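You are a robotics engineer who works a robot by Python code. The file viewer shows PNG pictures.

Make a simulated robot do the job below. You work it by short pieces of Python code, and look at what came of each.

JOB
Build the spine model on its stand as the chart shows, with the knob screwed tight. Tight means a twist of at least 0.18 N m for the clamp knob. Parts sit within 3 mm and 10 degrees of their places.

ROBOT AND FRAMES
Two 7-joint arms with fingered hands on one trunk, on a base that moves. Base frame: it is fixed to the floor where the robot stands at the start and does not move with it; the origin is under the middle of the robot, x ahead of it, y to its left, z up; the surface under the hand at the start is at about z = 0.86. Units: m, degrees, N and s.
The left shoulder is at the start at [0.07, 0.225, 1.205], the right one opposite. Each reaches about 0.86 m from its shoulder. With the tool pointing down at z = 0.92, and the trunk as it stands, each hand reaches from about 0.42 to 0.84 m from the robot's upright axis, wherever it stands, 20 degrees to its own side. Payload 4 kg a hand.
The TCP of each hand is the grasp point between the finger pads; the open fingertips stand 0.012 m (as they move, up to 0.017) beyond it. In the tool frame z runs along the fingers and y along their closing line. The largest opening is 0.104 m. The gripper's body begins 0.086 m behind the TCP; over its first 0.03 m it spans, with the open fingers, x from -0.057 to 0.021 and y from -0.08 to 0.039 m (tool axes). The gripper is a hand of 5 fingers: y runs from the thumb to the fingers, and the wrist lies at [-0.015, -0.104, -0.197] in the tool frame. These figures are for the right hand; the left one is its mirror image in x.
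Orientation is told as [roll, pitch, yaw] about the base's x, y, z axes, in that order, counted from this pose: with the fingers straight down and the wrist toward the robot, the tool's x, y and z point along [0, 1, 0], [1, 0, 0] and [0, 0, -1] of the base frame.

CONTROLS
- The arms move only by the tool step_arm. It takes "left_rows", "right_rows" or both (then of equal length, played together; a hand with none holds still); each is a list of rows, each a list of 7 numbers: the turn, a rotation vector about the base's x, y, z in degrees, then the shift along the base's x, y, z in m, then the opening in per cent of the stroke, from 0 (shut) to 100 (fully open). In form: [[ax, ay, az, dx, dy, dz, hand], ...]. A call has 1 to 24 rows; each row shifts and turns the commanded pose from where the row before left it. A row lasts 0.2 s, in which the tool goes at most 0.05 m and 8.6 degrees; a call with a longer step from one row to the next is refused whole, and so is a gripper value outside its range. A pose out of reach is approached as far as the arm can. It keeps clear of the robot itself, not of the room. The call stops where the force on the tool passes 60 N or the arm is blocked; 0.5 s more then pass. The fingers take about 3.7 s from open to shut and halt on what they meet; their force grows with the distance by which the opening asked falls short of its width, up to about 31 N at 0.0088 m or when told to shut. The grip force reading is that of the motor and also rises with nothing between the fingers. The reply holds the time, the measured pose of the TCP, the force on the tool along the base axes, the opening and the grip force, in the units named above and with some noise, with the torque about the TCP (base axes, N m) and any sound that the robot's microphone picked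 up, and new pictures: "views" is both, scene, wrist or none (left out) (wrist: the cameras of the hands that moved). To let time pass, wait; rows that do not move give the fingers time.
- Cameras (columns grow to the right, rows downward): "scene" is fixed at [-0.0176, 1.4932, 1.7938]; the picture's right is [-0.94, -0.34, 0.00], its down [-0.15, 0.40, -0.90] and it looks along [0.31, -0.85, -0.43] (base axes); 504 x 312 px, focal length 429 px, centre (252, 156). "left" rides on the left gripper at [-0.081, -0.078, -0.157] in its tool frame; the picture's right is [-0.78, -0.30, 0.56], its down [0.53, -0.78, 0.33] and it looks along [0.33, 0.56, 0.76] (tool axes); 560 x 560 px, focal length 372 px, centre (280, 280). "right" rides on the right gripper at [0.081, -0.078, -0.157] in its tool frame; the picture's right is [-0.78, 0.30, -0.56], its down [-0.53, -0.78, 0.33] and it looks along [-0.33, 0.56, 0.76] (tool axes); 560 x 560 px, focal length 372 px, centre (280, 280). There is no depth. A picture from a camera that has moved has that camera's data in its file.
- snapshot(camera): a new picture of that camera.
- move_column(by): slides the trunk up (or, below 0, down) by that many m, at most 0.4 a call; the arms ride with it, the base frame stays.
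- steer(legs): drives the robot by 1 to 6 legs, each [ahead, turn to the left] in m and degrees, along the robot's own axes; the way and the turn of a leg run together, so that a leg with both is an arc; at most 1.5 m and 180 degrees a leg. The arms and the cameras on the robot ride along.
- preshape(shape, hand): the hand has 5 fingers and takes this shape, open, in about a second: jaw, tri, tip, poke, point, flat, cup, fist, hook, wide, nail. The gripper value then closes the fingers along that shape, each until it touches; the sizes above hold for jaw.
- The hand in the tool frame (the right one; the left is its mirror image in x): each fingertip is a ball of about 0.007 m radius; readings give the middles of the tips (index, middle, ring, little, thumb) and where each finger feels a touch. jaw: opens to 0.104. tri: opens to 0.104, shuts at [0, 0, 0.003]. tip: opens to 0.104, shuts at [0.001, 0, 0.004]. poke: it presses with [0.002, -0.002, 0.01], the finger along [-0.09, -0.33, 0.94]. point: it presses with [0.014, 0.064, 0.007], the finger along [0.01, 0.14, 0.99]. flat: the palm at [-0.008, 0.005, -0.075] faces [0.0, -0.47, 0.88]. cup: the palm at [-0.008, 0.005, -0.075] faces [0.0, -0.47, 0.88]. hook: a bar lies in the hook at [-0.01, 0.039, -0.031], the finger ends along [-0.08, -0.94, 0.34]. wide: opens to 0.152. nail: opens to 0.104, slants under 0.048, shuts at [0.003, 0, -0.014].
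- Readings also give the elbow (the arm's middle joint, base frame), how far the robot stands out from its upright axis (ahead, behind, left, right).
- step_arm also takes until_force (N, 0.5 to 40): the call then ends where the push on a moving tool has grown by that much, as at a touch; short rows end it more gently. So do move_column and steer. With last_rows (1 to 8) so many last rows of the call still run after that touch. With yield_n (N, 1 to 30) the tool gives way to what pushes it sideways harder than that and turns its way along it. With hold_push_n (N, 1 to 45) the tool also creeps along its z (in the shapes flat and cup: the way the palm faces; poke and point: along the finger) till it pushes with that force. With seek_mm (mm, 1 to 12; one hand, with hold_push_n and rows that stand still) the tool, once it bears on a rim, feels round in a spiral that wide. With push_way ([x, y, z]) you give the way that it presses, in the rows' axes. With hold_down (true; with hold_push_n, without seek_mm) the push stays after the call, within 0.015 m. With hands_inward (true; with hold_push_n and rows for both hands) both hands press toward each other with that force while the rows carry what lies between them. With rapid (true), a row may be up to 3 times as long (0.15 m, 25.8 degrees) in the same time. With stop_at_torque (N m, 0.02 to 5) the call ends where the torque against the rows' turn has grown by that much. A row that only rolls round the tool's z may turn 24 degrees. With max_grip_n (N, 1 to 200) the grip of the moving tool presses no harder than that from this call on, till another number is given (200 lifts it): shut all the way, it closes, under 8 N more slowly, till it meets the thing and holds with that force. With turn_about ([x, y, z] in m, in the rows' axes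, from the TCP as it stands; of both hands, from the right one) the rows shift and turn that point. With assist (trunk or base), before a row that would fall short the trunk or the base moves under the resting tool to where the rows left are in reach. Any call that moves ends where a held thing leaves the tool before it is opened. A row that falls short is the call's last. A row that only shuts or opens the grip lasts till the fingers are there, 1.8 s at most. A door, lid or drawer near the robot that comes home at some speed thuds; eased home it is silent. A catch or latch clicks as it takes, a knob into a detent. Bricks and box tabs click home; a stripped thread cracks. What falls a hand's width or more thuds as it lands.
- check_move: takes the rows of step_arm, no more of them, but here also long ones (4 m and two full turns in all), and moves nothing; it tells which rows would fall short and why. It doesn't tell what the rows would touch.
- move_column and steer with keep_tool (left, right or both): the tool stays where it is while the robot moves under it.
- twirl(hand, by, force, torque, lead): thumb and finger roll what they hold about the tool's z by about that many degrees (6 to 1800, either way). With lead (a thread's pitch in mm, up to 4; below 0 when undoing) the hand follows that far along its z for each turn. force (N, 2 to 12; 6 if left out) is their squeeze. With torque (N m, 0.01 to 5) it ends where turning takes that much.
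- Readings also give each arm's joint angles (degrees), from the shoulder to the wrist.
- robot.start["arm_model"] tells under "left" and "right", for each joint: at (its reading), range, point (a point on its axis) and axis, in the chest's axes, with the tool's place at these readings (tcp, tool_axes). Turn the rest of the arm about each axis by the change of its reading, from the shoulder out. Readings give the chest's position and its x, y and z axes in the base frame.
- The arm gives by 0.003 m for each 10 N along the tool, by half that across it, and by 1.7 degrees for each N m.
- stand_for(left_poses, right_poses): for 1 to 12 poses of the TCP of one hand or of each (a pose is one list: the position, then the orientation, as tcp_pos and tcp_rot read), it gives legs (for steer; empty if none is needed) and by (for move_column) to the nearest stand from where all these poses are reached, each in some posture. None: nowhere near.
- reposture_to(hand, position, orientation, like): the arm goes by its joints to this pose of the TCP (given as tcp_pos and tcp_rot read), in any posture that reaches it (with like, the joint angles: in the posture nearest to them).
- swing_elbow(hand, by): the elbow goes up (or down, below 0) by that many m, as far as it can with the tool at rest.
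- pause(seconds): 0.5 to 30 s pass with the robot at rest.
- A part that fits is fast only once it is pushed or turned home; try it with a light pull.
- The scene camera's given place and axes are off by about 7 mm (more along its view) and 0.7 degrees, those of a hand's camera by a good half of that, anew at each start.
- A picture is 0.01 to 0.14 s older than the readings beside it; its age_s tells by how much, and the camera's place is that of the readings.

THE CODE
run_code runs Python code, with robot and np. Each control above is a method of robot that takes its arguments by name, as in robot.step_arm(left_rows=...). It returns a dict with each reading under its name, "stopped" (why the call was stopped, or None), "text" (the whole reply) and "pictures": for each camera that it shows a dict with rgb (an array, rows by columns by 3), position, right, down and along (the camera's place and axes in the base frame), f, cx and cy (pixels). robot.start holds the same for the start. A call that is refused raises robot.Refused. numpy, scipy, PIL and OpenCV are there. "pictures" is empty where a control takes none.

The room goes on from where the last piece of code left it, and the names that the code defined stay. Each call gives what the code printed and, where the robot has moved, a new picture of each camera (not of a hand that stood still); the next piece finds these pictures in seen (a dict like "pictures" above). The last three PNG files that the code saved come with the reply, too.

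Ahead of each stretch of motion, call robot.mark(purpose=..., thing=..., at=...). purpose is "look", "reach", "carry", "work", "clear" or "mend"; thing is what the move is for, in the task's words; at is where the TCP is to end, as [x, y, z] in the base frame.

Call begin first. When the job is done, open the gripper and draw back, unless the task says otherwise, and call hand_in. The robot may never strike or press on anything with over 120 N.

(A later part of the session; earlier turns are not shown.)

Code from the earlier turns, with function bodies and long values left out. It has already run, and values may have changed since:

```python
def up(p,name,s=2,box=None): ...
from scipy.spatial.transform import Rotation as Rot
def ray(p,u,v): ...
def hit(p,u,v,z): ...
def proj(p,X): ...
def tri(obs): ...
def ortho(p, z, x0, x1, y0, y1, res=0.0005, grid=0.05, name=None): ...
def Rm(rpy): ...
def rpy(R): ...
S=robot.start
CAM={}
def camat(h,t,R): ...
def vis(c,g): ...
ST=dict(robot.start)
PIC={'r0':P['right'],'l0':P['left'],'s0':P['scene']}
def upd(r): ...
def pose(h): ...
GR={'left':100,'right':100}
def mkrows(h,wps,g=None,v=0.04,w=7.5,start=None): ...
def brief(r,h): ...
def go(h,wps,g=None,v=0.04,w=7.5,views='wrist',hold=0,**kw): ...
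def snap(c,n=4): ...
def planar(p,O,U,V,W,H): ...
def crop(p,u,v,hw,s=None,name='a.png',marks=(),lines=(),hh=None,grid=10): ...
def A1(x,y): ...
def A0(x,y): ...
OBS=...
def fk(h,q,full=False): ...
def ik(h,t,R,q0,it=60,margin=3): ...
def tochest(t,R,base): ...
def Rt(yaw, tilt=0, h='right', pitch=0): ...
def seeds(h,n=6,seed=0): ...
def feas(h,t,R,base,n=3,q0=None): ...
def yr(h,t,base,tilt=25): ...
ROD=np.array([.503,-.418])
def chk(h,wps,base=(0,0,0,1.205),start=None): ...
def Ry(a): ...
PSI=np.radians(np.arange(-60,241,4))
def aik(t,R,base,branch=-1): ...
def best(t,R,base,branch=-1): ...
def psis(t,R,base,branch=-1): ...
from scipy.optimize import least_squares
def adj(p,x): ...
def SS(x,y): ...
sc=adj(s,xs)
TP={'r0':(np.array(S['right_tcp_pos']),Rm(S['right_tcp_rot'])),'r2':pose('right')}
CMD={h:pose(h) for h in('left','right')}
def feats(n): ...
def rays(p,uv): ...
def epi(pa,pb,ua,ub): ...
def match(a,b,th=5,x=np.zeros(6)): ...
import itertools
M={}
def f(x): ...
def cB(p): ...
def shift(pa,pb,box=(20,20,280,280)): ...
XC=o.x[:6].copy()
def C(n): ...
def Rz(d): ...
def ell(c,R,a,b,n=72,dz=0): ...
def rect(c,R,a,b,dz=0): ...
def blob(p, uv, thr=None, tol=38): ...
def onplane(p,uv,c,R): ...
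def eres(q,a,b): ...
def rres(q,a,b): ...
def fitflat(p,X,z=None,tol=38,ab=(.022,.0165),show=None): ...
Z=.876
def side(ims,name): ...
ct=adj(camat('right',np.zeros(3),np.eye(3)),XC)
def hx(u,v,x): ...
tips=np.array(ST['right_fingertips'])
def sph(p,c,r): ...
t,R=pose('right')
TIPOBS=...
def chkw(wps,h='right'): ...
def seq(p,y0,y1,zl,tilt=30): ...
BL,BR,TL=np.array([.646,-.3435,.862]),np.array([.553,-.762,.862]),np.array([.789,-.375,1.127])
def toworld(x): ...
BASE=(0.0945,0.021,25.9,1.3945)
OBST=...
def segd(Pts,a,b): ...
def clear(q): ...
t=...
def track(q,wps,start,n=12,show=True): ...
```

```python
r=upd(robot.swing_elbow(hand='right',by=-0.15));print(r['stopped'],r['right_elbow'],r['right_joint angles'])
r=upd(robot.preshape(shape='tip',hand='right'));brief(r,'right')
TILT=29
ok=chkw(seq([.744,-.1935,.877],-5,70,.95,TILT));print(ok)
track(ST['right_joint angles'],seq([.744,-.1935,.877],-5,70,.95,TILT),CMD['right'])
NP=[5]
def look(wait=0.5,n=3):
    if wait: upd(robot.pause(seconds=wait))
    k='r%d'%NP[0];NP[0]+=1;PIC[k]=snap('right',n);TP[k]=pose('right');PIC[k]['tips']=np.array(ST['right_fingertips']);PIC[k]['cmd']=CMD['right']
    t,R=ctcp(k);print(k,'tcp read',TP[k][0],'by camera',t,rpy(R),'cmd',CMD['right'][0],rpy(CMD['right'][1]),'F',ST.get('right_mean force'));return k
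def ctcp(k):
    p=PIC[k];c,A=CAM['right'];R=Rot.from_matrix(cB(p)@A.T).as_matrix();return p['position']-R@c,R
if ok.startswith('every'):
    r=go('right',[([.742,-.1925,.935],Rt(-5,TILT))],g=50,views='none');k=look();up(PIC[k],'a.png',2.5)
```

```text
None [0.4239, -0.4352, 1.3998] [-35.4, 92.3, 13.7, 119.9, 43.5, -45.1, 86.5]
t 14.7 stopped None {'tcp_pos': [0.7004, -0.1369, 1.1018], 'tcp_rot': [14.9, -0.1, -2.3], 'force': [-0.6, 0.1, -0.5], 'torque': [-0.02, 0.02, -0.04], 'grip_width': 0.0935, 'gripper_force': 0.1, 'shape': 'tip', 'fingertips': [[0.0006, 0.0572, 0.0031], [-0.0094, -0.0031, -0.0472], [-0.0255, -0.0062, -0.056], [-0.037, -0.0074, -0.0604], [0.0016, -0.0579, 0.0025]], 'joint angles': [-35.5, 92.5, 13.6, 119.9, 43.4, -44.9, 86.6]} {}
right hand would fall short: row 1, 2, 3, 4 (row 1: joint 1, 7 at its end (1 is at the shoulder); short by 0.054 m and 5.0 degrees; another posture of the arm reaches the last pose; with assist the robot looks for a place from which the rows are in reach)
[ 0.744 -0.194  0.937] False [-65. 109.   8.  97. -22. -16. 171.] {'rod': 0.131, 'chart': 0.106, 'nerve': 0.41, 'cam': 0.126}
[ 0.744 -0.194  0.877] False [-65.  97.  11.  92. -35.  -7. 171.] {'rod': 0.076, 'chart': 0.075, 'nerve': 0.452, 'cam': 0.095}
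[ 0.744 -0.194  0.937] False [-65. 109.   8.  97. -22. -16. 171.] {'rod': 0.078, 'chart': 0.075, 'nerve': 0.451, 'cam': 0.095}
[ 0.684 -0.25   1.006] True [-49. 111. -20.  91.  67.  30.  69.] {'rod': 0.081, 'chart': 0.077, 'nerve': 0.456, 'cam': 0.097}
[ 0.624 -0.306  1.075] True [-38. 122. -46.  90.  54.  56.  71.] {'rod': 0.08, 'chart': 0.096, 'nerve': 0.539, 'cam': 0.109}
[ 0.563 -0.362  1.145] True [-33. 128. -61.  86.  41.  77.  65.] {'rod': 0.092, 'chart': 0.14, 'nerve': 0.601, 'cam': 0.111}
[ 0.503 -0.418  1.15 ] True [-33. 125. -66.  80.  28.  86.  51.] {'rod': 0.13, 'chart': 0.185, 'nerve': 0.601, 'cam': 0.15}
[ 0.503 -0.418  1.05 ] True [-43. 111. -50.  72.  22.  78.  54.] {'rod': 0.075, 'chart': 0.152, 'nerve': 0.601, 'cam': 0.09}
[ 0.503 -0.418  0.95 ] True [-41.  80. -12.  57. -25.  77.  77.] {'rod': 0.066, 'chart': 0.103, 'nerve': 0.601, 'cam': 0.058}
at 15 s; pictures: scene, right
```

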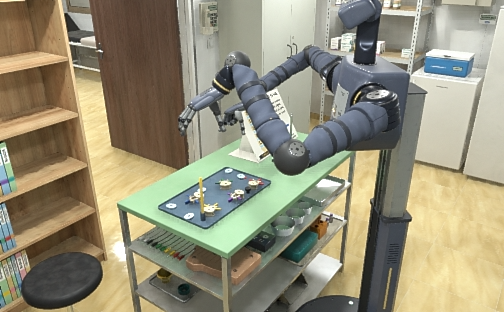

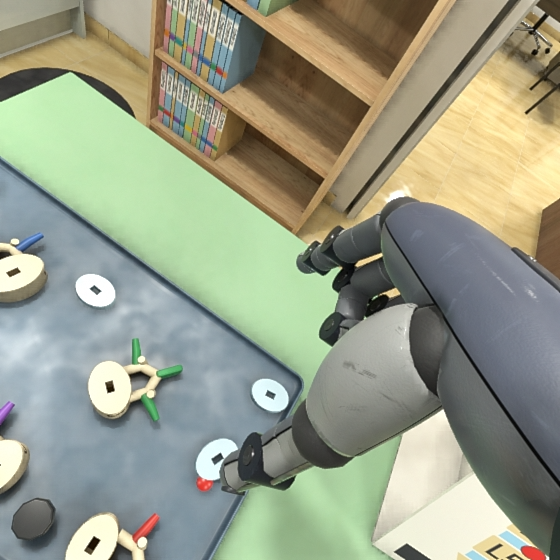

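```python
tgt=np.array([.742,-.1925,.945]);q,m,E=aik(tgt,Rt(-5,TILT),BASE);i=int(np.argmin(abs(np.degrees(PSI)-56)));qL=q[i];print(qL.round())
q0=np.array(ST['right_joint angles'])
for a in np.linspace(0,1,7):
    qq=q0+(qL-q0)*a;T,RR=fk('right',qq);print(toworld(T).round(3),rpy(Rz(BASE[2])@RR).round(),{k:float(v) for k,v in clear(qq).items()})
qe=track(qL,seq([.744,-.1935,.877],-5,70,.95,TILT),(tgt,Rt(-5,TILT)))
k=look(0)
```

```text
[-11.  41.  12.  88.  56. -41.  24.]
[ 0.699 -0.137  1.103] [15. -0. -2.] {'rod': 0.202, 'chart': 0.23, 'nerve': 0.408, 'cam': 0.25}
[ 0.723 -0.169  1.096] [16. -1. -4.] {'rod': 0.169, 'chart': 0.193, 'nerve': 0.433, 'cam': 0.213}
[ 0.738 -0.196  1.08 ] [18. -2. -6.] {'rod': 0.134, 'chart': 0.158, 'nerve': 0.453, 'cam': 0.178}
[ 0.746 -0.215  1.055] [20. -2. -7.] {'rod': 0.099, 'chart': 0.127, 'nerve': 0.468, 'cam': 0.147}
[ 0.749 -0.222  1.022] [23. -2. -7.] {'rod': 0.066, 'chart': 0.103, 'nerve': 0.473, 'cam': 0.123}
[ 0.747 -0.215  0.985] [26. -1. -7.] {'rod': 0.045, 'chart': 0.085, 'nerve': 0.468, 'cam': 0.105}
[ 0.742 -0.192  0.945] [29.  0. -5.] {'rod': 0.055, 'chart': 0.08, 'nerve': 0.452, 'cam': 0.1}
[ 0.744 -0.194  0.937] True [-10.  41.  11.  86.  57. -40.  23.] {'rod': 0.055, 'chart': 0.075, 'nerve': 0.452, 'cam': 0.095}
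[ 0.744 -0.194  0.877] True [ -6.  38.   6.  75.  62. -33.  12.] {'rod': 0.056, 'chart': 0.055, 'nerve': 0.453, 'cam': 0.075}
[ 0.744 -0.194  0.937] True [-10.  41.  11.  86.  57. -40.  23.] {'rod': 0.055, 'chart': 0.057, 'nerve': 0.453, 'cam': 0.077}
[ 0.684 -0.25   1.006] True [-27.  51.  27.  91.  88. -51.  -7.] {'rod': 0.02, 'chart': 0.072, 'nerve': 0.46, 'cam': 0.092}
[ 0.624 -0.306  1.075] True [-37.  53.  46.  90. 104. -74. -27.] {'rod': 0.026, 'chart': 0.096, 'nerve': 0.539, 'cam': 0.109}
[ 0.563 -0.362  1.145] True [-44.  56.  61.  86. 111. -98. -41.] {'rod': 0.085, 'chart': 0.14, 'nerve': 0.601, 'cam': 0.111}
[ 0.503 -0.418  1.15 ] True [ -50.   57.   66.   80.  112. -114.  -61.] {'rod': 0.13, 'chart': 0.186, 'nerve': 0.601, 'cam': 0.15}
[ 0.503 -0.418  1.05 ] True [ -44.   56.   49.   72.  108. -105.  -73.] {'rod': 0.075, 'chart': 0.152, 'nerve': 0.601, 'cam': 0.09}
[ 0.503 -0.418  0.95 ] True [-30.  55.  30.  57. 103. -98. -85.] {'rod': 0.06, 'chart': 0.104, 'nerve': 0.601, 'cam': 0.058}
r5 tcp read [ 0.7004 -0.1369  1.1018] by camera [ 0.6986 -0.1375  1.1017] [14.7725 -0.0639 -2.1689] cmd [ 0.7  -0.14  1.1 ] [15.  0. -2.] F [0.09, 0.06, 0.19]
at 18 s; pictures: none, as the robot has not moved
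```

```python
r=upd(robot.reposture_to(hand='right',position=tgt.tolist(),orientation=rpy(Rt(-5,TILT)).tolist(),like=qL.tolist()));brief(r,'right')
CMD['right']=(tgt,Rt(-5,TILT));GR['right']=100
k=look();print(fitflat(C(k),[.744,-.1935,.876],show='a.png'));print(fitflat(C('r5'),[.744,-.1935,.876]))
```

```text
t 22.3 stopped None {'tcp_pos': [0.7432, -0.1921, 0.9437], 'tcp_rot': [28.9, 0.0, -4.9], 'force': [-0.1, 0.4, 0.6], 'torque': [-0.02, 0.02, -0.04], 'grip_width': 0.0952, 'gripper_force': 0.2, 'shape': 'tip', 'fingertips': [[0.0006, 0.0572, 0.0031], [-0.0094, -0.0031, -0.0472], [-0.0255, -0.0062, -0.056], [-0.037, -0.0074, -0.0604], [-0.0002, -0.0601, 0.0008]], 'joint angles': [-10.7, 41.7, 11.6, 87.9, 55.9, -41.3, 24.0]} {}
r6 tcp read [ 0.743  -0.1925  0.9439] by camera [ 0.7419 -0.1922  0.9457] [28.8201 -0.0544 -4.8741] cmd [ 0.742  -0.1925  0.945 ] [29.  0. -5.] F [-0.01, -0.33, 0.07]
a.png origin 219 332 scale 8
(array([ 0.7439, -0.1956, 84.9828,  0.0216,  0.016 ]), array([ 0.744 , -0.1957, 84.7913,  0.0051,  0.0031]))
(array([ 0.7434, -0.1953, 84.2969,  0.0215,  0.016 ]), array([ 0.7435, -0.1954, 84.7372,  0.0049,  0.0029]))
at 24 s; pictures: scene, right, a.png
```

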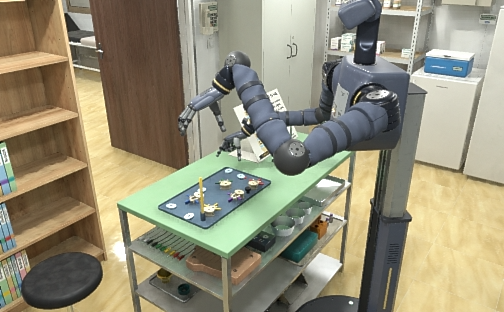

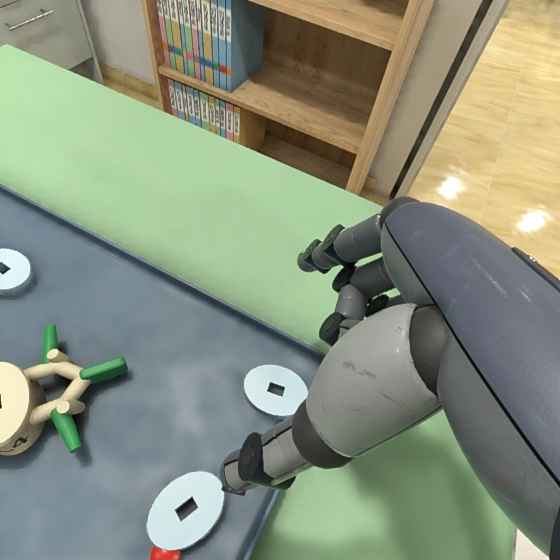

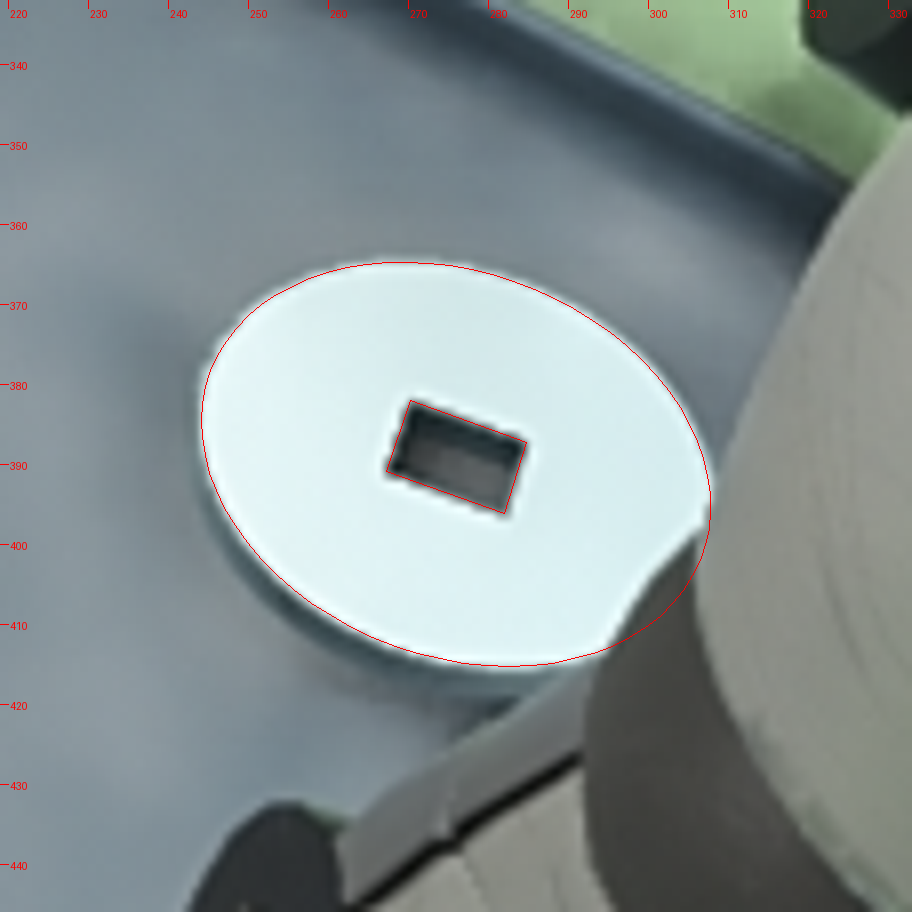

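```python
r=go('right',[([.7435,-.196,.898],Rt(-5,TILT))],g=46,v=.008,views='none',hold=3)
k=look();p=C(k);print(ST['right_fingertips'],ST['right_grip_width'])
print(fitflat(p,[.744,-.1955,.876]))
ct=adj(camat('right',np.zeros(3),np.eye(3)),XC)
crop(PIC[k],280,340,100,6,'a.png',lines=[sph(ct,t,.007) for t in PIC[k]['tips'][[0,4]]])
```

```text
t 28.3 stopped None {'tcp_pos': [0.7439, -0.1973, 0.8993], 'tcp_rot': [28.9, 0.1, -4.9], 'force': [-0.3, -0.6, 0.5], 'mean force': [0.31, 0.16, 0.1], 'torque': [-0.01, 0.02, -0.02], 'grip_width': 0.0464, 'gripper_force': 0.1, 'shape': 'tip', 'fingertips': [[0.0, 0.0311, 0.004], [-0.0092, -0.0041, -0.0466], [-0.0247, -0.0066, -0.0548], [-0.0362, -0.0086, -0.0622], [0.0, -0.0313, 0.0035]], 'joint angles': [-8.3, 39.5, 8.3, 79.4, 59.7, -35.8, 16.4], "joints allow a turn about the tool's z of": [140.0, -10.0]} {}
r7 tcp read [ 0.7438 -0.1971  0.8993] by camera [ 0.744  -0.1962  0.8993] [28.9217 -0.0227 -4.8538] cmd [ 0.7435 -0.196   0.898 ] [29.  0. -5.] F [-0.12, -0.27, 0.08]
[[0.0, 0.0311, 0.004], [-0.0092, -0.0041, -0.0466], [-0.0247, -0.0066, -0.0548], [-0.0363, -0.0084, -0.0608], [0.0, -0.0313, 0.0035]] 0.0467
(array([ 0.7447, -0.1949, 84.6865,  0.0215,  0.016 ]), array([ 0.7447, -0.1951, 84.9567,  0.0052,  0.0032]))
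a.png origin 180 240 scale 6
at 29 s; pictures: scene, right, a.png
```

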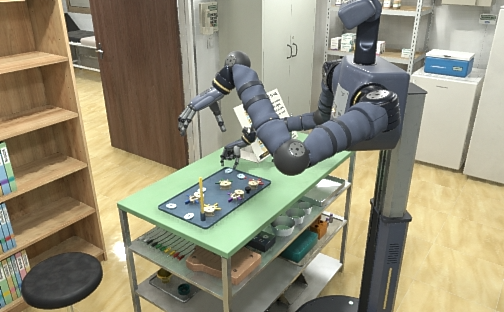

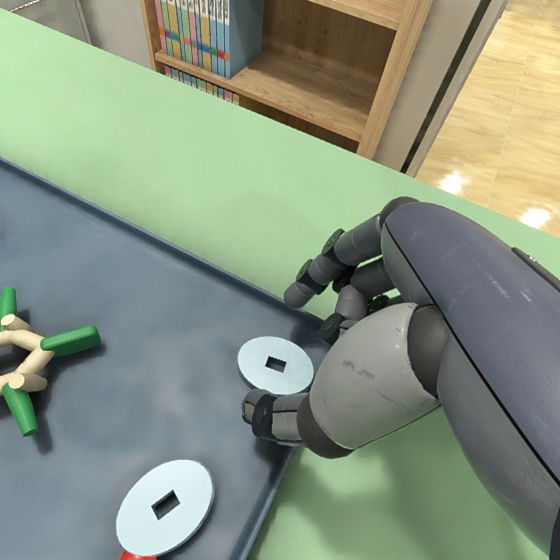

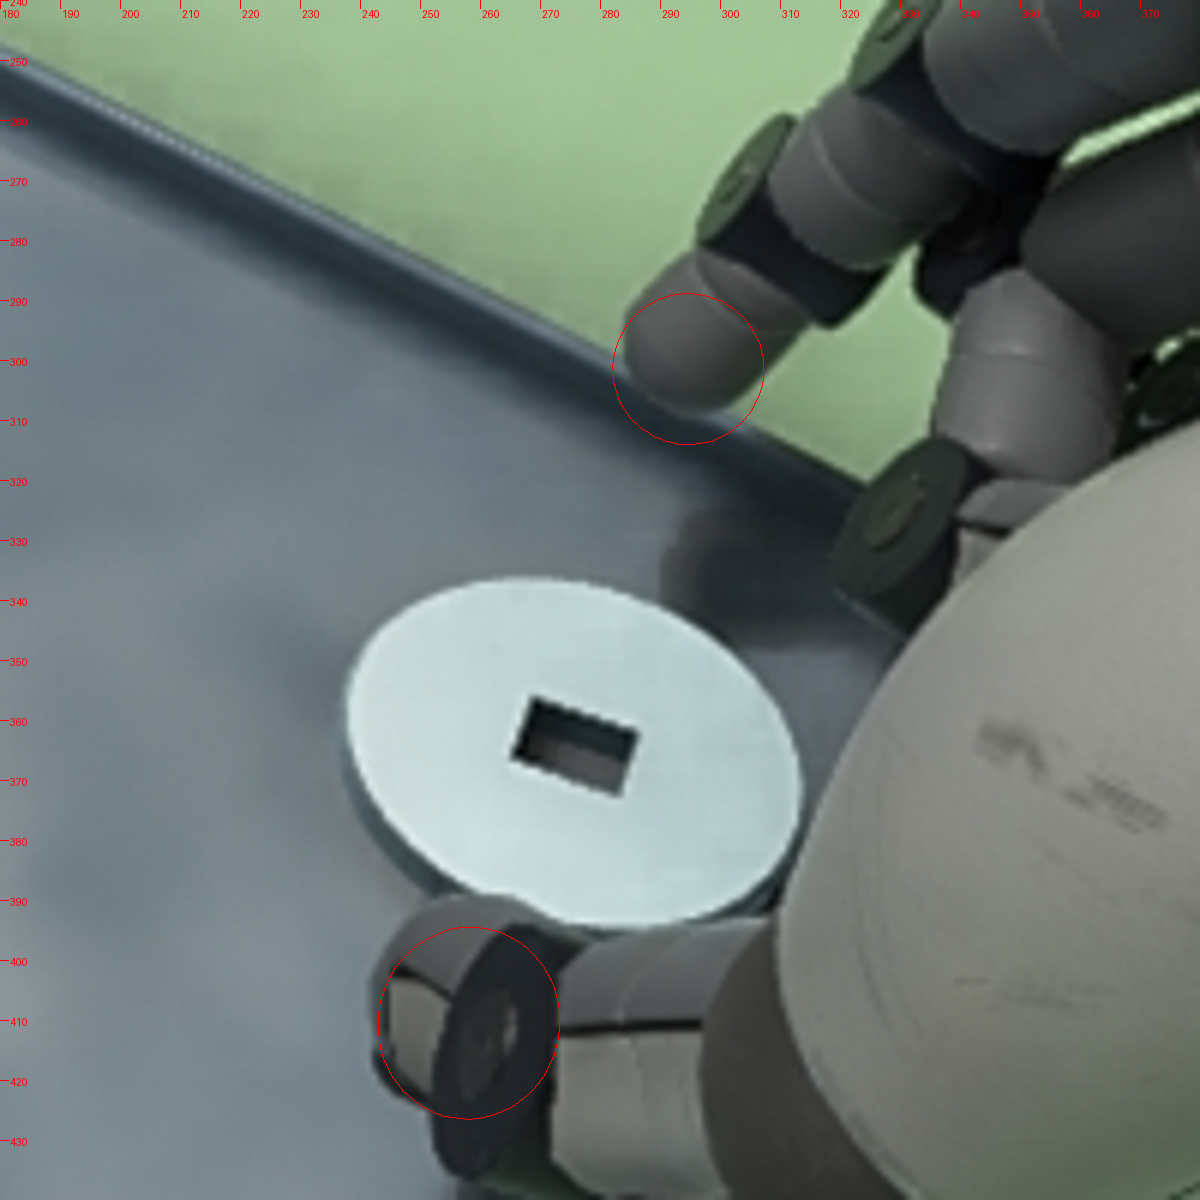

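```python
TIPOBS+=[([0,.0311,.004],(295.6,297.0)),([0,-.0313,.0035],(259,407.3))]
LM={k:list(v) for k,v in OBS.items()}
def addlm(name,X,views):
    for n in views:
        p=C(n)
        try:x,xh=fitflat(p,X)
        except Exception as e:print(n,name,'fail');continue
        if xh is None or np.linalg.norm(xh[:2]-np.array(X)[:2])>.005:print(n,name,'bad');continue
        c=(x[:2]+xh[:2])/2 if np.linalg.norm(x[:2]-xh[:2])<.0005 else xh[:2]
        LM.setdefault(name,[]).append((n,*proj(p,np.r_[c,X[2]])))
addlm('dA',[.744,-.195,Z],['r0','r3','r5','r6','r7']);addlm('hern',[.668,-.161,Z],['r0','r4','r6','r7']);addlm('dM',[.78,.02,Z],['r4','r5']);addlm('green',[.692,-.043,Z+.0175],['r4','r5'])
LOOSE={'r1':2.5,'r2':2,'r3':3}
def ba(names,pairs=True,verbose=True,same=('dA','hern','dM'),sp=.0003,sr=.0006):
    global XC,LX,DX
    lm={k:[o for o in v if o[0] in names] for k,v in LM.items()};lm={k:v for k,v in lm.items() if len(v)>1}
    ks=list(lm);X0=np.array([tri([(C(n),u,v) for n,u,v in lm[k]])[0] if k not in LX else LX[k] for k in ks])
    MM={}
    for a,b in itertools.combinations(names,2):
        if np.linalg.norm(PIC[a]['position']-PIC[b]['position'])<.03:continue
        if (a,b) not in M:M[a,b]=match(a,b,2.5,XC)
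        if len(M[a,b][0])>7:MM[a,b]=tuple(u[::max(1,len(u)//40)] for u in M[a,b])
    N=len(names);c0=camat('right',np.zeros(3),np.eye(3))
    def f(x,parts=False):
        Cc={n:adj(PIC[n],x[:6]+x[6+6*i:12+6*i]) for i,n in enumerate(names)};X=X0+x[6+6*N:].reshape(-1,3)
        e=np.concatenate([epi(Cc[a],Cc[b],*MM[a,b]) for a,b in MM])/0.35;e=np.sign(e)*np.sqrt(np.log1p(e*e))
        l=np.concatenate([proj(Cc[n],X[i])-[u,v] for i,k in enumerate(ks) for n,u,v in lm[k]])/.2
        ct=adj(c0,x[:6]);tp=np.concatenate([proj(ct,a)-b for a,b in TIPOBS])/2.5
        zs=np.array([X[ks.index(k),2] for k in same if k in ks])
        pr=np.concatenate([x[6+6*i:12+6*i]/(np.r_[[sp]*3,[sr]*3]*LOOSE.get(n,1)) for i,n in enumerate(names)])
        if parts:return e,l,tp*2.5,pr
        return np.r_[e,l,tp,(zs-zs.mean())/.0002 if len(zs) else [],x[:3]/.003,x[3:6]/.006,pr,x[6+6*N:]/.02]
    o=least_squares(f,np.r_[XC,np.zeros(6*N+3*len(ks))],x_scale=.001,max_nfev=12);x=o.x
    XC=x[:6].copy();LX.update({k:X0[i]+x[6+6*N:].reshape(-1,3)[i] for i,k in enumerate(ks)});DX={n:x[6+6*i:12+6*i] for i,n in enumerate(names)}
    sd=np.sqrt(np.diag(np.linalg.inv(o.jac.T@o.jac)))
    print('XC',XC*1000,'sd',sd[:6]*1000);e,l,tp,pr=f(x,True);print('rms',[float(np.sqrt((a**2).mean()).round(2)) for a in(e,l,pr)],'tips',tp.round(1))
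    if verbose:
        for n in names:print(n,(DX[n]*1000).round(1))
    for i,k in enumerate(ks):print(k,LX[k],(sd[6+6*N:].reshape(-1,3)[i]*1000).round(1))
LX={'dM':np.array([.78,.02,Z]),'green':np.array([.692,-.043,Z+.0175])};M={}
ba(['r%d'%i for i in range(8)])
```

```text
XC [-2.4985  2.1859  3.5036 -2.9768 -5.3102  1.2101] sd [0.4296 0.4771 0.7469 0.7923 1.3055 0.8595]
rms [0.63, 0.74, 0.92] tips [ 0.6  0.6  0.6  1.  -0.8  2.   1.1  2.1 -1.2  0.1  1.6 -0.7  0.2  0.1  0.5 -2. ]
r0 [-0.1  0.5  0.  -0.   0.6 -0.7]
r1 [ 0.4 -0.8 -0.2  1.2  2.1  0.4]
r2 [-0.1  0.4 -0.  -0.2  0.6  0.2]
r3 [-0.4  0.2 -0.1 -0.1  0.2 -0.1]
r4 [ 0.3 -0.3  0.1 -0.2 -0.8  0. ]
r5 [-0.1 -0.3  0.4  0.4 -0.2  1.1]
r6 [-0.2 -0.4  0.5 -0.3 -0.8 -0.2]
r7 [ 0.1  0.5 -0.9  0.   0.5 -0.4]
np_bl [ 0.4741 -0.3681  0.8835] [0.5 0.7 1.5]
np_fl [ 0.4569 -0.3619  0.8832] [0.5 0.7 1.5]
np_fr [ 0.4256 -0.4467  0.8829] [0.6 1.  1.7]
np_br [ 0.4427 -0.4532  0.8827] [0.6 1.  1.7]
ch1 [ 0.6127 -0.5241  0.8931] [0.9 1.3 2. ]
ch2 [ 0.6024 -0.5212  0.8778] [0.9 1.3 2. ]
rodc [ 0.4986 -0.4121  0.9428] [0.6 0.8 1.4]
dA [ 0.7418 -0.1953  0.8756] [0.5 0.5 0.9]
hern [ 0.6662 -0.1621  0.8755] [0.5 0.5 0.9]
dM [0.7778 0.019  0.8756] [0.6 0.6 1. ]
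green [ 0.6901 -0.0436  0.8928] [ 3.5  2.7 19.4]
at 29 s; pictures: none, as the robot has not moved
```

```python
Z=.8756;PIN=np.array([0,0,.0038])
x,xh=fitflat(C(k),[.742,-.195,Z]);print(x,xh)
t,R=ctcp(k);d=np.r_[x[:2],0]-(t+R@PIN)*[1,1,0];print(d)
t1=CMD['right'][0]+d
r=go('right',[(np.r_[t1[:2],.884],None,None,.005),(np.r_[t1[:2],.874],None,None,.001)],views='none',until_force=2.0)
k=look();print(ST['right_fingertips'],ST['right_grip_width']);print(fitflat(C(k),[.742,-.195,Z]))
crop(PIC[k],280,340,100,6,'a.png');print(r['text'])
```

```text
[ 0.7423 -0.1949 84.7247  0.0214  0.0159] [ 0.7423 -0.1951 84.9686  0.0052  0.0031]
[-0.0019 -0.0005  0.    ]
t 31.9 stopped stopped in row 13 (right hand): the force on the tool changed by as much as was asked; the commanded pose now lies on the row's line, as far along as the tool got {'tcp_pos': [0.7417, -0.1968, 0.8777], 'tcp_rot': [28.8, -0.1, -4.8], 'force': [-1.0, 0.8, -0.6], 'torque': [-0.04, -0.04, 0.05], 'grip_width': 0.047, 'gripper_force': 0.0, 'shape': 'tip', 'fingertips': [[-0.0004, 0.0298, 0.003], [-0.0092, -0.0041, -0.0466], [-0.0247, -0.0066, -0.0548], [-0.0363, -0.0084, -0.0608], [0.0, -0.0313, 0.0035]], 'touch': [[-0.0019, 0.0381, 0.0019], None, None, None, None], 'joint angles': [-7.0, 38.1, 6.7, 75.4, 61.7, -33.2, 12.4], "joints allow a turn about the tool's z of": [140.0, 0.0]} {}
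r8 tcp read [ 0.7416 -0.197   0.8779] by camera [ 0.7407 -0.1954  0.8775] [28.9267 -0.1278 -4.6935] cmd [ 0.7417 -0.1968  0.8777] [29.  0. -5.] F [-2.17, 0.53, 0.93]
[[-0.0001, 0.0309, 0.0043], [-0.0092, -0.0041, -0.0466], [-0.0247, -0.0066, -0.0548], [-0.0363, -0.0084, -0.0608], [0.0, -0.0313, 0.0035]] 0.0469
(array([ 0.7415, -0.1949, 84.7301,  0.0214,  0.0159]), array([ 0.7415, -0.1952, 84.9733,  0.0052,  0.0032]))
a.png origin 180 240 scale 6
time_s: 31.9
left_tcp_pos: [0.547, 0.4181, 1.3296]
left_tcp_rot: [0.0, 0.1, 25.9]
left_force: [-0.1, 0.0, -0.4]
left_torque: [-0.01, 0.04, -0.03]
left_grip_width: 0.1036
left_gripper_force: 0.1
left_shape: jaw
left_fingertips: [[-0.0063, 0.0577, 0.003], [0.0109, 0.0582, 0.0035], [0.0286, 0.0603, -0.0004], [0.0433, 0.0565, -0.0188], [0.0004, -0.0584, 0.0024]]
left_joint angles: [75.4, 31.2, -44.4, 102.9, 49.6, -107.8, 47.3]
left_elbow: [0.2453, 0.5176, 1.3341]
right_tcp_pos: [0.7417, -0.1968, 0.8777]
right_tcp_rot: [28.8, -0.1, -4.8]
right_force: [-1.0, 0.8, -0.6]
right_torque: [-0.04, -0.04, 0.05]
right_grip_width: 0.047
right_gripper_force: 0.0
right_shape: tip
right_fingertips: [[-0.0004, 0.0298, 0.003], [-0.0092, -0.0041, -0.0466], [-0.0247, -0.0066, -0.0548], [-0.0363, -0.0084, -0.0608], [0.0, -0.0313, 0.0035]]
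right_touch: [[-0.0019, 0.0381, 0.0019], -, -, -, -]
right_joint angles: [-7.0, 38.1, 6.7, 75.4, 61.7, -33.2, 12.4]
right_elbow: [0.3328, -0.3429, 1.1331]
right joints allow a turn about the tool's z of: [140.0, 0.0]
trunk travel left (down, up): [-0.887, 0.053]
robot x, y, heading: [0.0908, 0.0227, 25.9]
stands out: [0.656, 0.27, 0.463, 0.572]
chest position: [0.0942, 0.0223, 1.3914]
chest axes: [[0.8998, 0.4363, 0.0001], [-0.4363, 0.8998, -0.0001], [-0.0001, 0.0001, 1.0]]
stopped in row 13 (right hand): the force on the tool changed by as much as was asked; the commanded pose now lies on the row's line, as far along as the tool got
at 32 s; pictures: scene, right, a.png
```

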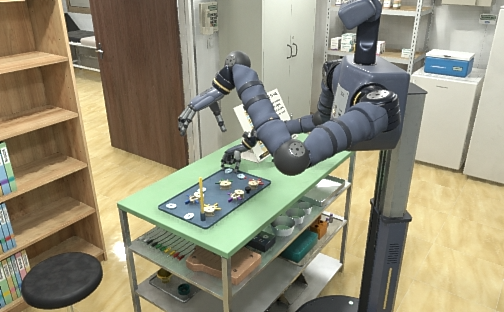

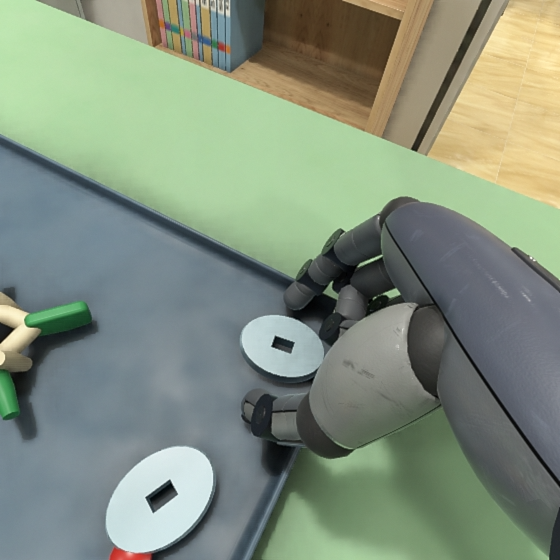

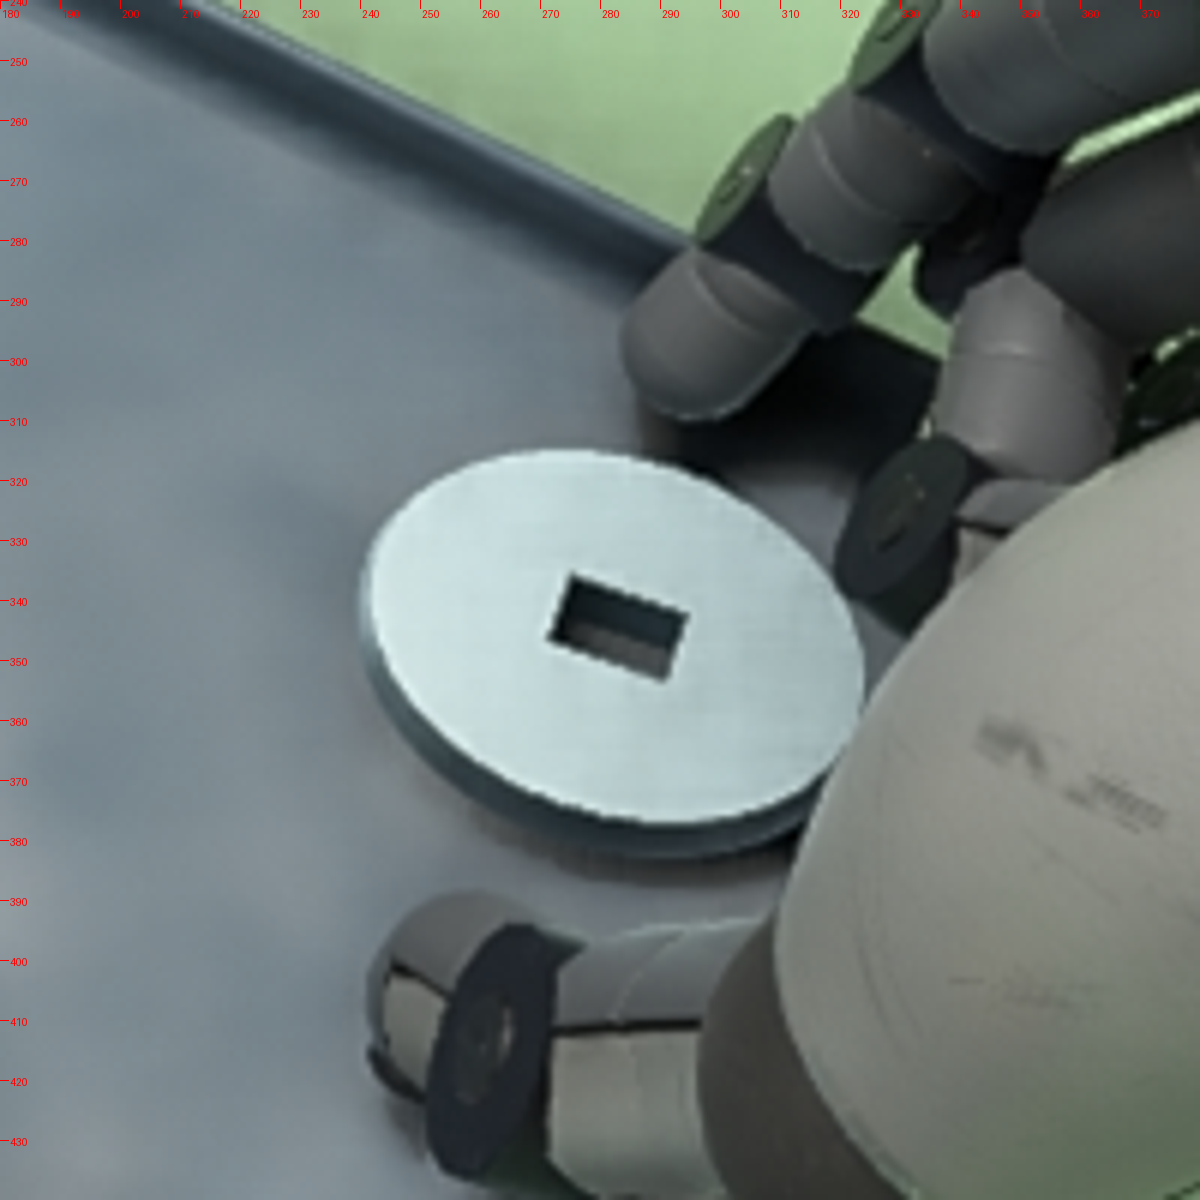

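```python
def grip(g,n=1,**kw):
    r=upd(robot.step_arm(right_rows=[[0,0,0,0,0,0,g]]*n,views='none',**kw));GR['right']=g;brief(r,'right');return r
r=grip(39)
t1=CMD['right'][0]
r=go('right',[(t1+[0,0,-.005],None,None,.0006)],views='none',until_force=2.0)
k=look();print(fitflat(C(k),[.742,-.195,Z]))
crop(PIC[k],280,340,100,6,'a.png')
```

```text
t 33.3 stopped None {'tcp_pos': [0.7414, -0.1969, 0.8778], 'tcp_rot': [28.8, 0.0, -5.0], 'force': [0.2, -0.2, 1.6], 'mean force': [-0.03, 0.41, 1.64], 'torque': [0.04, 0.02, -0.02], 'grip_width': 0.0375, 'gripper_force': 0.0, 'shape': 'tip', 'fingertips': [[-0.001, 0.0287, 0.0038], [-0.0086, -0.0038, -0.0472], [-0.0254, -0.0068, -0.0559], [-0.036, -0.0073, -0.0616], [0.0002, -0.0287, 0.0032]], 'touch': [None, None, None, None, [-0.0058, -0.0328, 0.0121]], 'joint angles': [-7.0, 38.2, 6.7, 75.3, 61.8, -33.3, 12.3], "joints allow a turn about the tool's z of": [140.0, 0.0]} {}
t 34.5 stopped stopped in row 2 (right hand): the force on the tool changed by as much as was asked; the commanded pose now lies on the row's line, as far along as the tool got {'tcp_pos': [0.7418, -0.1963, 0.8763], 'tcp_rot': [28.9, 0.0, -5.0], 'force': [-0.4, -1.4, 0.2], 'torque': [0.02, -0.01, -0.01], 'grip_width': 0.0403, 'gripper_force': 0.0, 'shape': 'tip', 'fingertips': [[0.0001, 0.0277, 0.004], [-0.0089, -0.0037, -0.0473], [-0.0254, -0.0068, -0.0559], [-0.036, -0.0073, -0.0616], [0.0002, -0.0285, 0.0024]], 'joint angles': [-6.9, 38.3, 6.7, 75.2, 62.0, -33.3, 12.1], "joints allow a turn about the tool's z of": [140.0, 0.0]} {}
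r9 tcp read [ 0.7416 -0.1962  0.8764] by camera [ 0.7414 -0.1974  0.8778] [28.8827 -0.0334 -4.8237] cmd [ 0.7418 -0.1963  0.8763] [29.  0. -5.] F [-0.17, 0.25, 0.2]
(array([ 0.7411, -0.1935, 99.2823,  0.0215,  0.016 ]), array([ 0.7411, -0.1936, 99.9622,  0.0052,  0.0032]))
a.png origin 180 240 scale 6
at 35 s; pictures: scene, right, a.png
```

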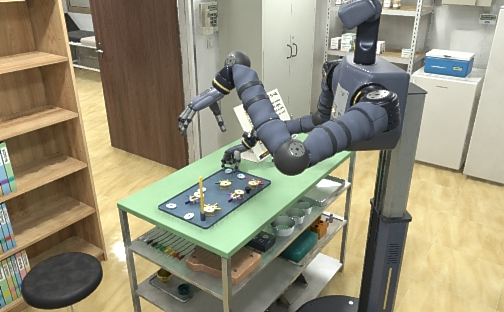

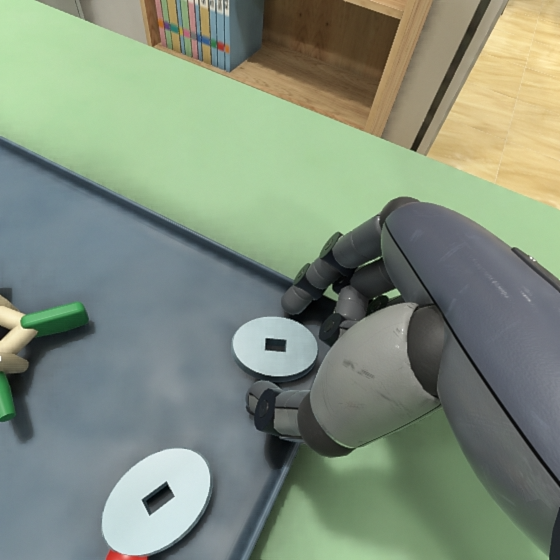

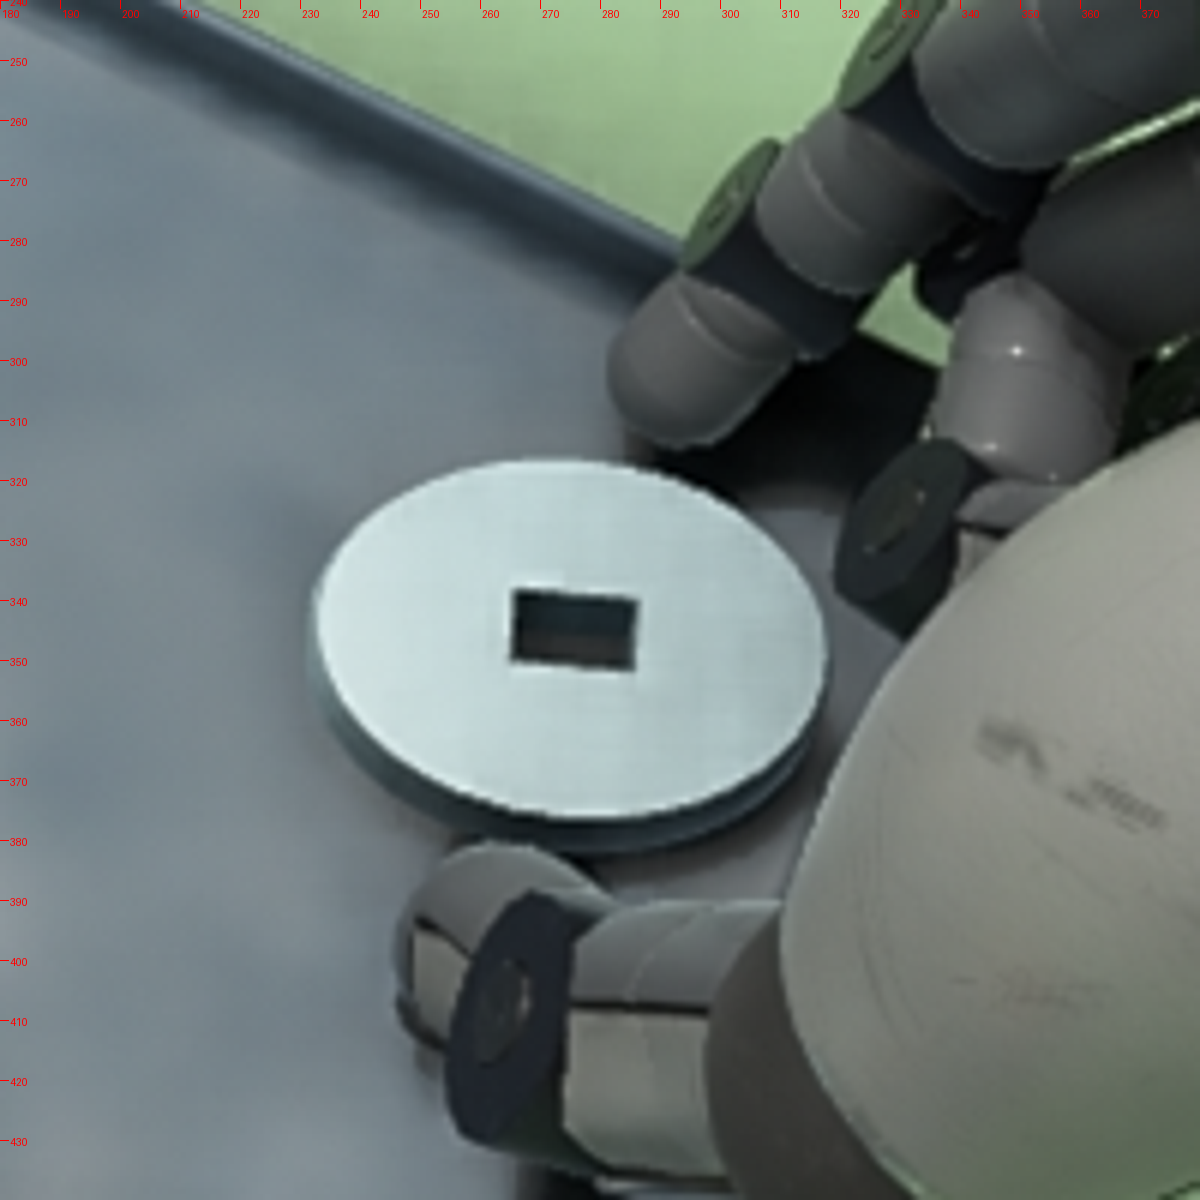

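```python
x,xh=fitflat(C(k),[.742,-.195,Z]);t,R=ctcp(k);pp=t+R@PIN;d=np.r_[x[:2]-pp[:2],0];print(d)
R1=Rt(7,TILT);t0,Rc=CMD['right'];t1=t0+Rc@PIN+d-R1@PIN
r=go('right',[(t1,R1)],w=4,views='none')
r=grip(0,2,max_grip_n=5)
k=look();print(fitflat(C(k),[.742,-.195,Z]));brief(ST,'right')
p=C(k);x,xh=fitflat(p,[.742,-.195,Z])
crop(p,280,345,60,10,'a.png',lines=[proj(p,ell(np.r_[x[:2],Z],Rz(x[2]),x[3],x[4],dz=-.008)),proj(p,rect(np.r_[xh[:2],Z],Rz(xh[2]),xh[3],xh[4],dz=-.008))])
```

```text
[-0.0004  0.0021  0.    ]
t 36.3 stopped None {'tcp_pos': [0.7429, -0.1947, 0.8765], 'tcp_rot': [28.7, 0.1, 6.9], 'force': [-0.4, -0.4, 0.3], 'torque': [0.0, 0.04, 0.02], 'grip_width': 0.0388, 'gripper_force': 0.0, 'shape': 'tip', 'fingertips': [[0.0001, 0.0277, 0.004], [-0.0089, -0.0037, -0.0473], [-0.0254, -0.0068, -0.0559], [-0.036, -0.0073, -0.0616], [0.0002, -0.029, 0.0029]], 'joint angles': [-2.4, 40.9, 4.1, 68.2, 79.5, -38.8, -10.6], "joints allow a turn about the tool's z of": [140.0, -50.0]} {}
t 37.6 stopped None {'tcp_pos': [0.7429, -0.1947, 0.8769], 'tcp_rot': [28.8, 0.1, 6.8], 'force': [-0.2, 0.1, 0.4], 'mean force': [-0.01, 0.02, 0.08], 'torque': [0.03, 0.0, 0.0], 'grip_width': 0.0273, 'gripper_force': 3.8, 'shape': 'tip', 'fingertips': [[-0.0002, 0.0204, 0.0042], [-0.0095, -0.0036, -0.0524], [-0.0245, -0.0068, -0.0617], [-0.0356, -0.0085, -0.0661], [0.0, -0.0234, 0.0026]], 'touch': [[-0.0007, 0.0157, 0.0053], None, None, None, [-0.0011, -0.017, 0.0037]], 'joint angles': [-2.4, 40.9, 4.1, 68.2, 79.4, -38.8, -10.4], "joints allow a turn about the tool's z of": [140.0, -50.0]} {}
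r10 tcp read [ 0.743  -0.1947  0.877 ] by camera [ 0.7428 -0.1951  0.8777] [28.8864  0.0728  6.7064] cmd [ 0.7417 -0.1942  0.8763] [29.  0.  7.] F [0.07, 0.33, 0.34]
(array([  0.7413,  -0.1947, 100.1435,   0.0214,   0.0159]), array([  0.7413,  -0.1949, 100.3224,   0.0051,   0.0032]))
t 38.1 stopped None {'tcp_pos': [0.743, -0.1947, 0.877], 'tcp_rot': [28.9, 0.1, 6.8], 'force': [-0.5, -0.4, 1.0], 'torque': [-0.01, -0.02, 0.03], 'grip_width': 0.0269, 'gripper_force': 3.9, 'shape': 'tip', 'fingertips': [[-0.0002, 0.0204, 0.0042], [-0.0094, -0.0029, -0.056], [-0.0249, -0.0063, -0.063], [-0.0356, -0.0068, -0.0678], [0.0, -0.0234, 0.0026]], 'joint angles': [-2.4, 40.9, 4.1, 68.2, 79.4, -38.8, -10.4], "joints allow a turn about the tool's z of": [140.0, -50.0], 'mean force': [0.07, 0.33, 0.34], 'hand out of reach, approached as far as the arm can': 'row 1', 'touch': [[-0.0013, 0.0168, 0.0044], None, None, None, [-0.002, -0.0177, 0.0045]]} {}
a.png origin 220 285 scale 10
at 38 s; pictures: scene, right, a.png
```

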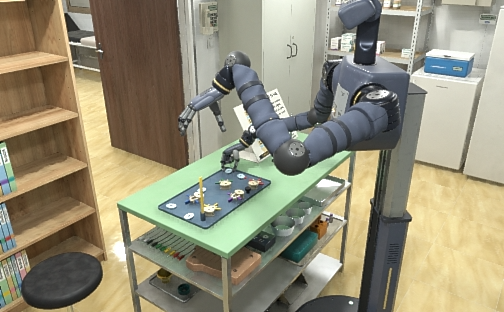

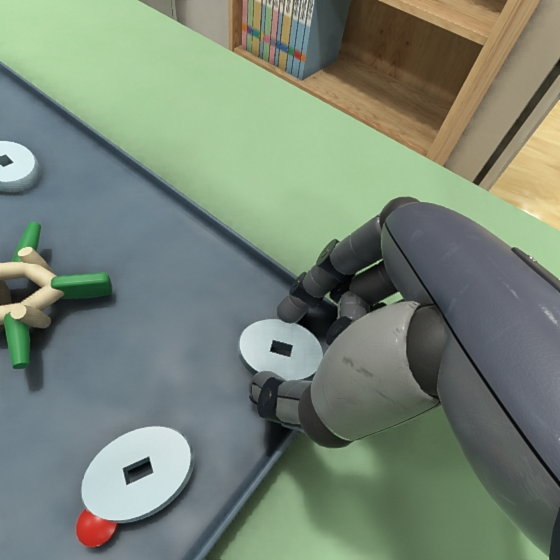

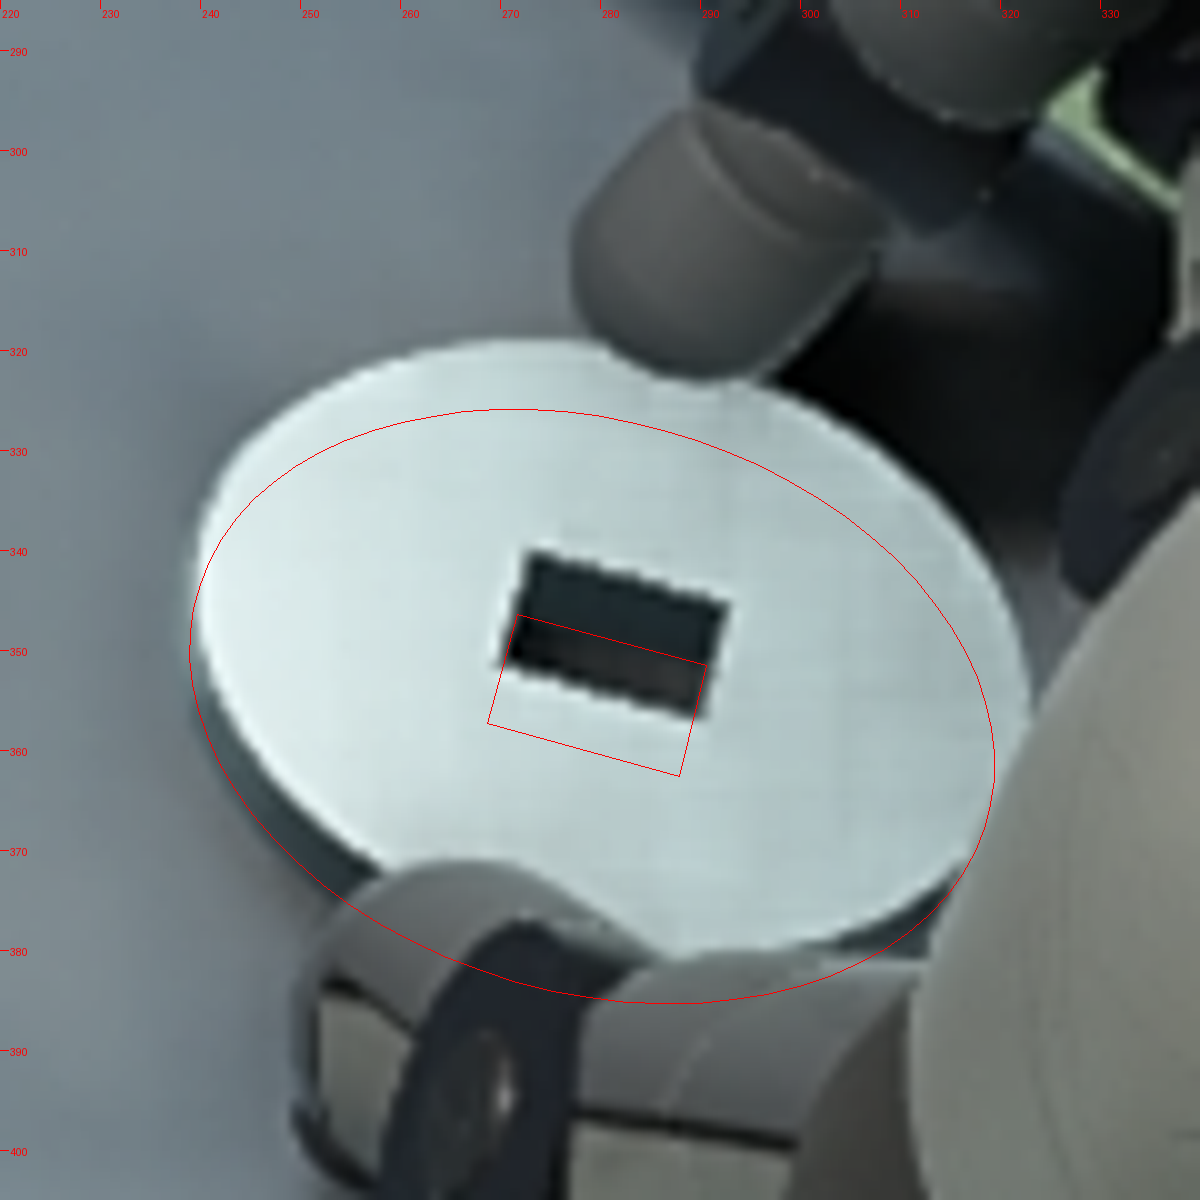

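```python
STD=set(robot.start.keys())|{'left_mean force','right_mean force',"right joints allow a turn about the tool's z of"}
def upd(r):
    ST.clear();ST.update(r);return r
def brief(r,h='right'):
    g=lambda k:r.get(h+'_'+k);ft=g('fingertips')
    print('t',r.get('time_s'),'STOP:' if r.get('stopped') else '',(r.get('stopped') or '')[:110],'| pos',g('tcp_pos'),g('tcp_rot'),'F',g('mean force') or g('force'),'T',g('torque'),'w',g('grip_width'),g('gripper_force'),'tips',ft[0],ft[4],'q',np.round(g('joint angles')).astype(int).tolist(),'chest',r['chest position'][2],{k:v for k,v in r.items() if k not in STD})
robot.mark(purpose='carry',thing='first disc',at=[0.501,-0.415,0.956])
kp=k;t1=CMD['right'][0]
r=go('right',[(t1+[0,0,.008],None,None,.004),(t1+[0,0,.04],None,None,.008)],views='none')
k=look();brief(ST)
side([crop(PIC[n],280,345,55,6,None) for n in(kp,k)],'a.png')
```

```text
t 39.8   | pos [0.7423, -0.1953, 0.9151] [28.8, 0.1, 6.7] F [0.8, 0.5, -0.1] T [0.01, -0.01, -0.02] w 0.0258 4.5 tips [-0.0002, 0.0204, 0.0042] [0.001, -0.0233, 0.0028] q [-6, 45, 6, 76, 76, -40, -2] chest 1.3914 {'right_touch': [[-0.0008, 0.016, 0.0048], None, None, None, [-0.0011, -0.017, 0.005]]}
r11 tcp read [ 0.7425 -0.1953  0.9151] by camera [ 0.7412 -0.193   0.9169] [28.8305  0.0222  6.8048] cmd [ 0.7417 -0.1942  0.9163] [29.  0.  7.] F [-0.07, -0.11, -0.3]
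t 40.3   | pos [0.7425, -0.1953, 0.9151] [28.8, 0.1, 6.8] F [-0.07, -0.11, -0.3] T [0.03, 0.0, -0.03] w 0.0257 4.7 tips [-0.0002, 0.0204, 0.0042] [0.001, -0.0233, 0.0028] q [-6, 45, 6, 76, 76, -40, -2] chest 1.3914 {'right_touch': [[-0.0002, 0.0164, 0.005], None, None, None, [-0.0015, -0.0173, 0.0051]]}
at 40 s; pictures: scene, right, a.png
```

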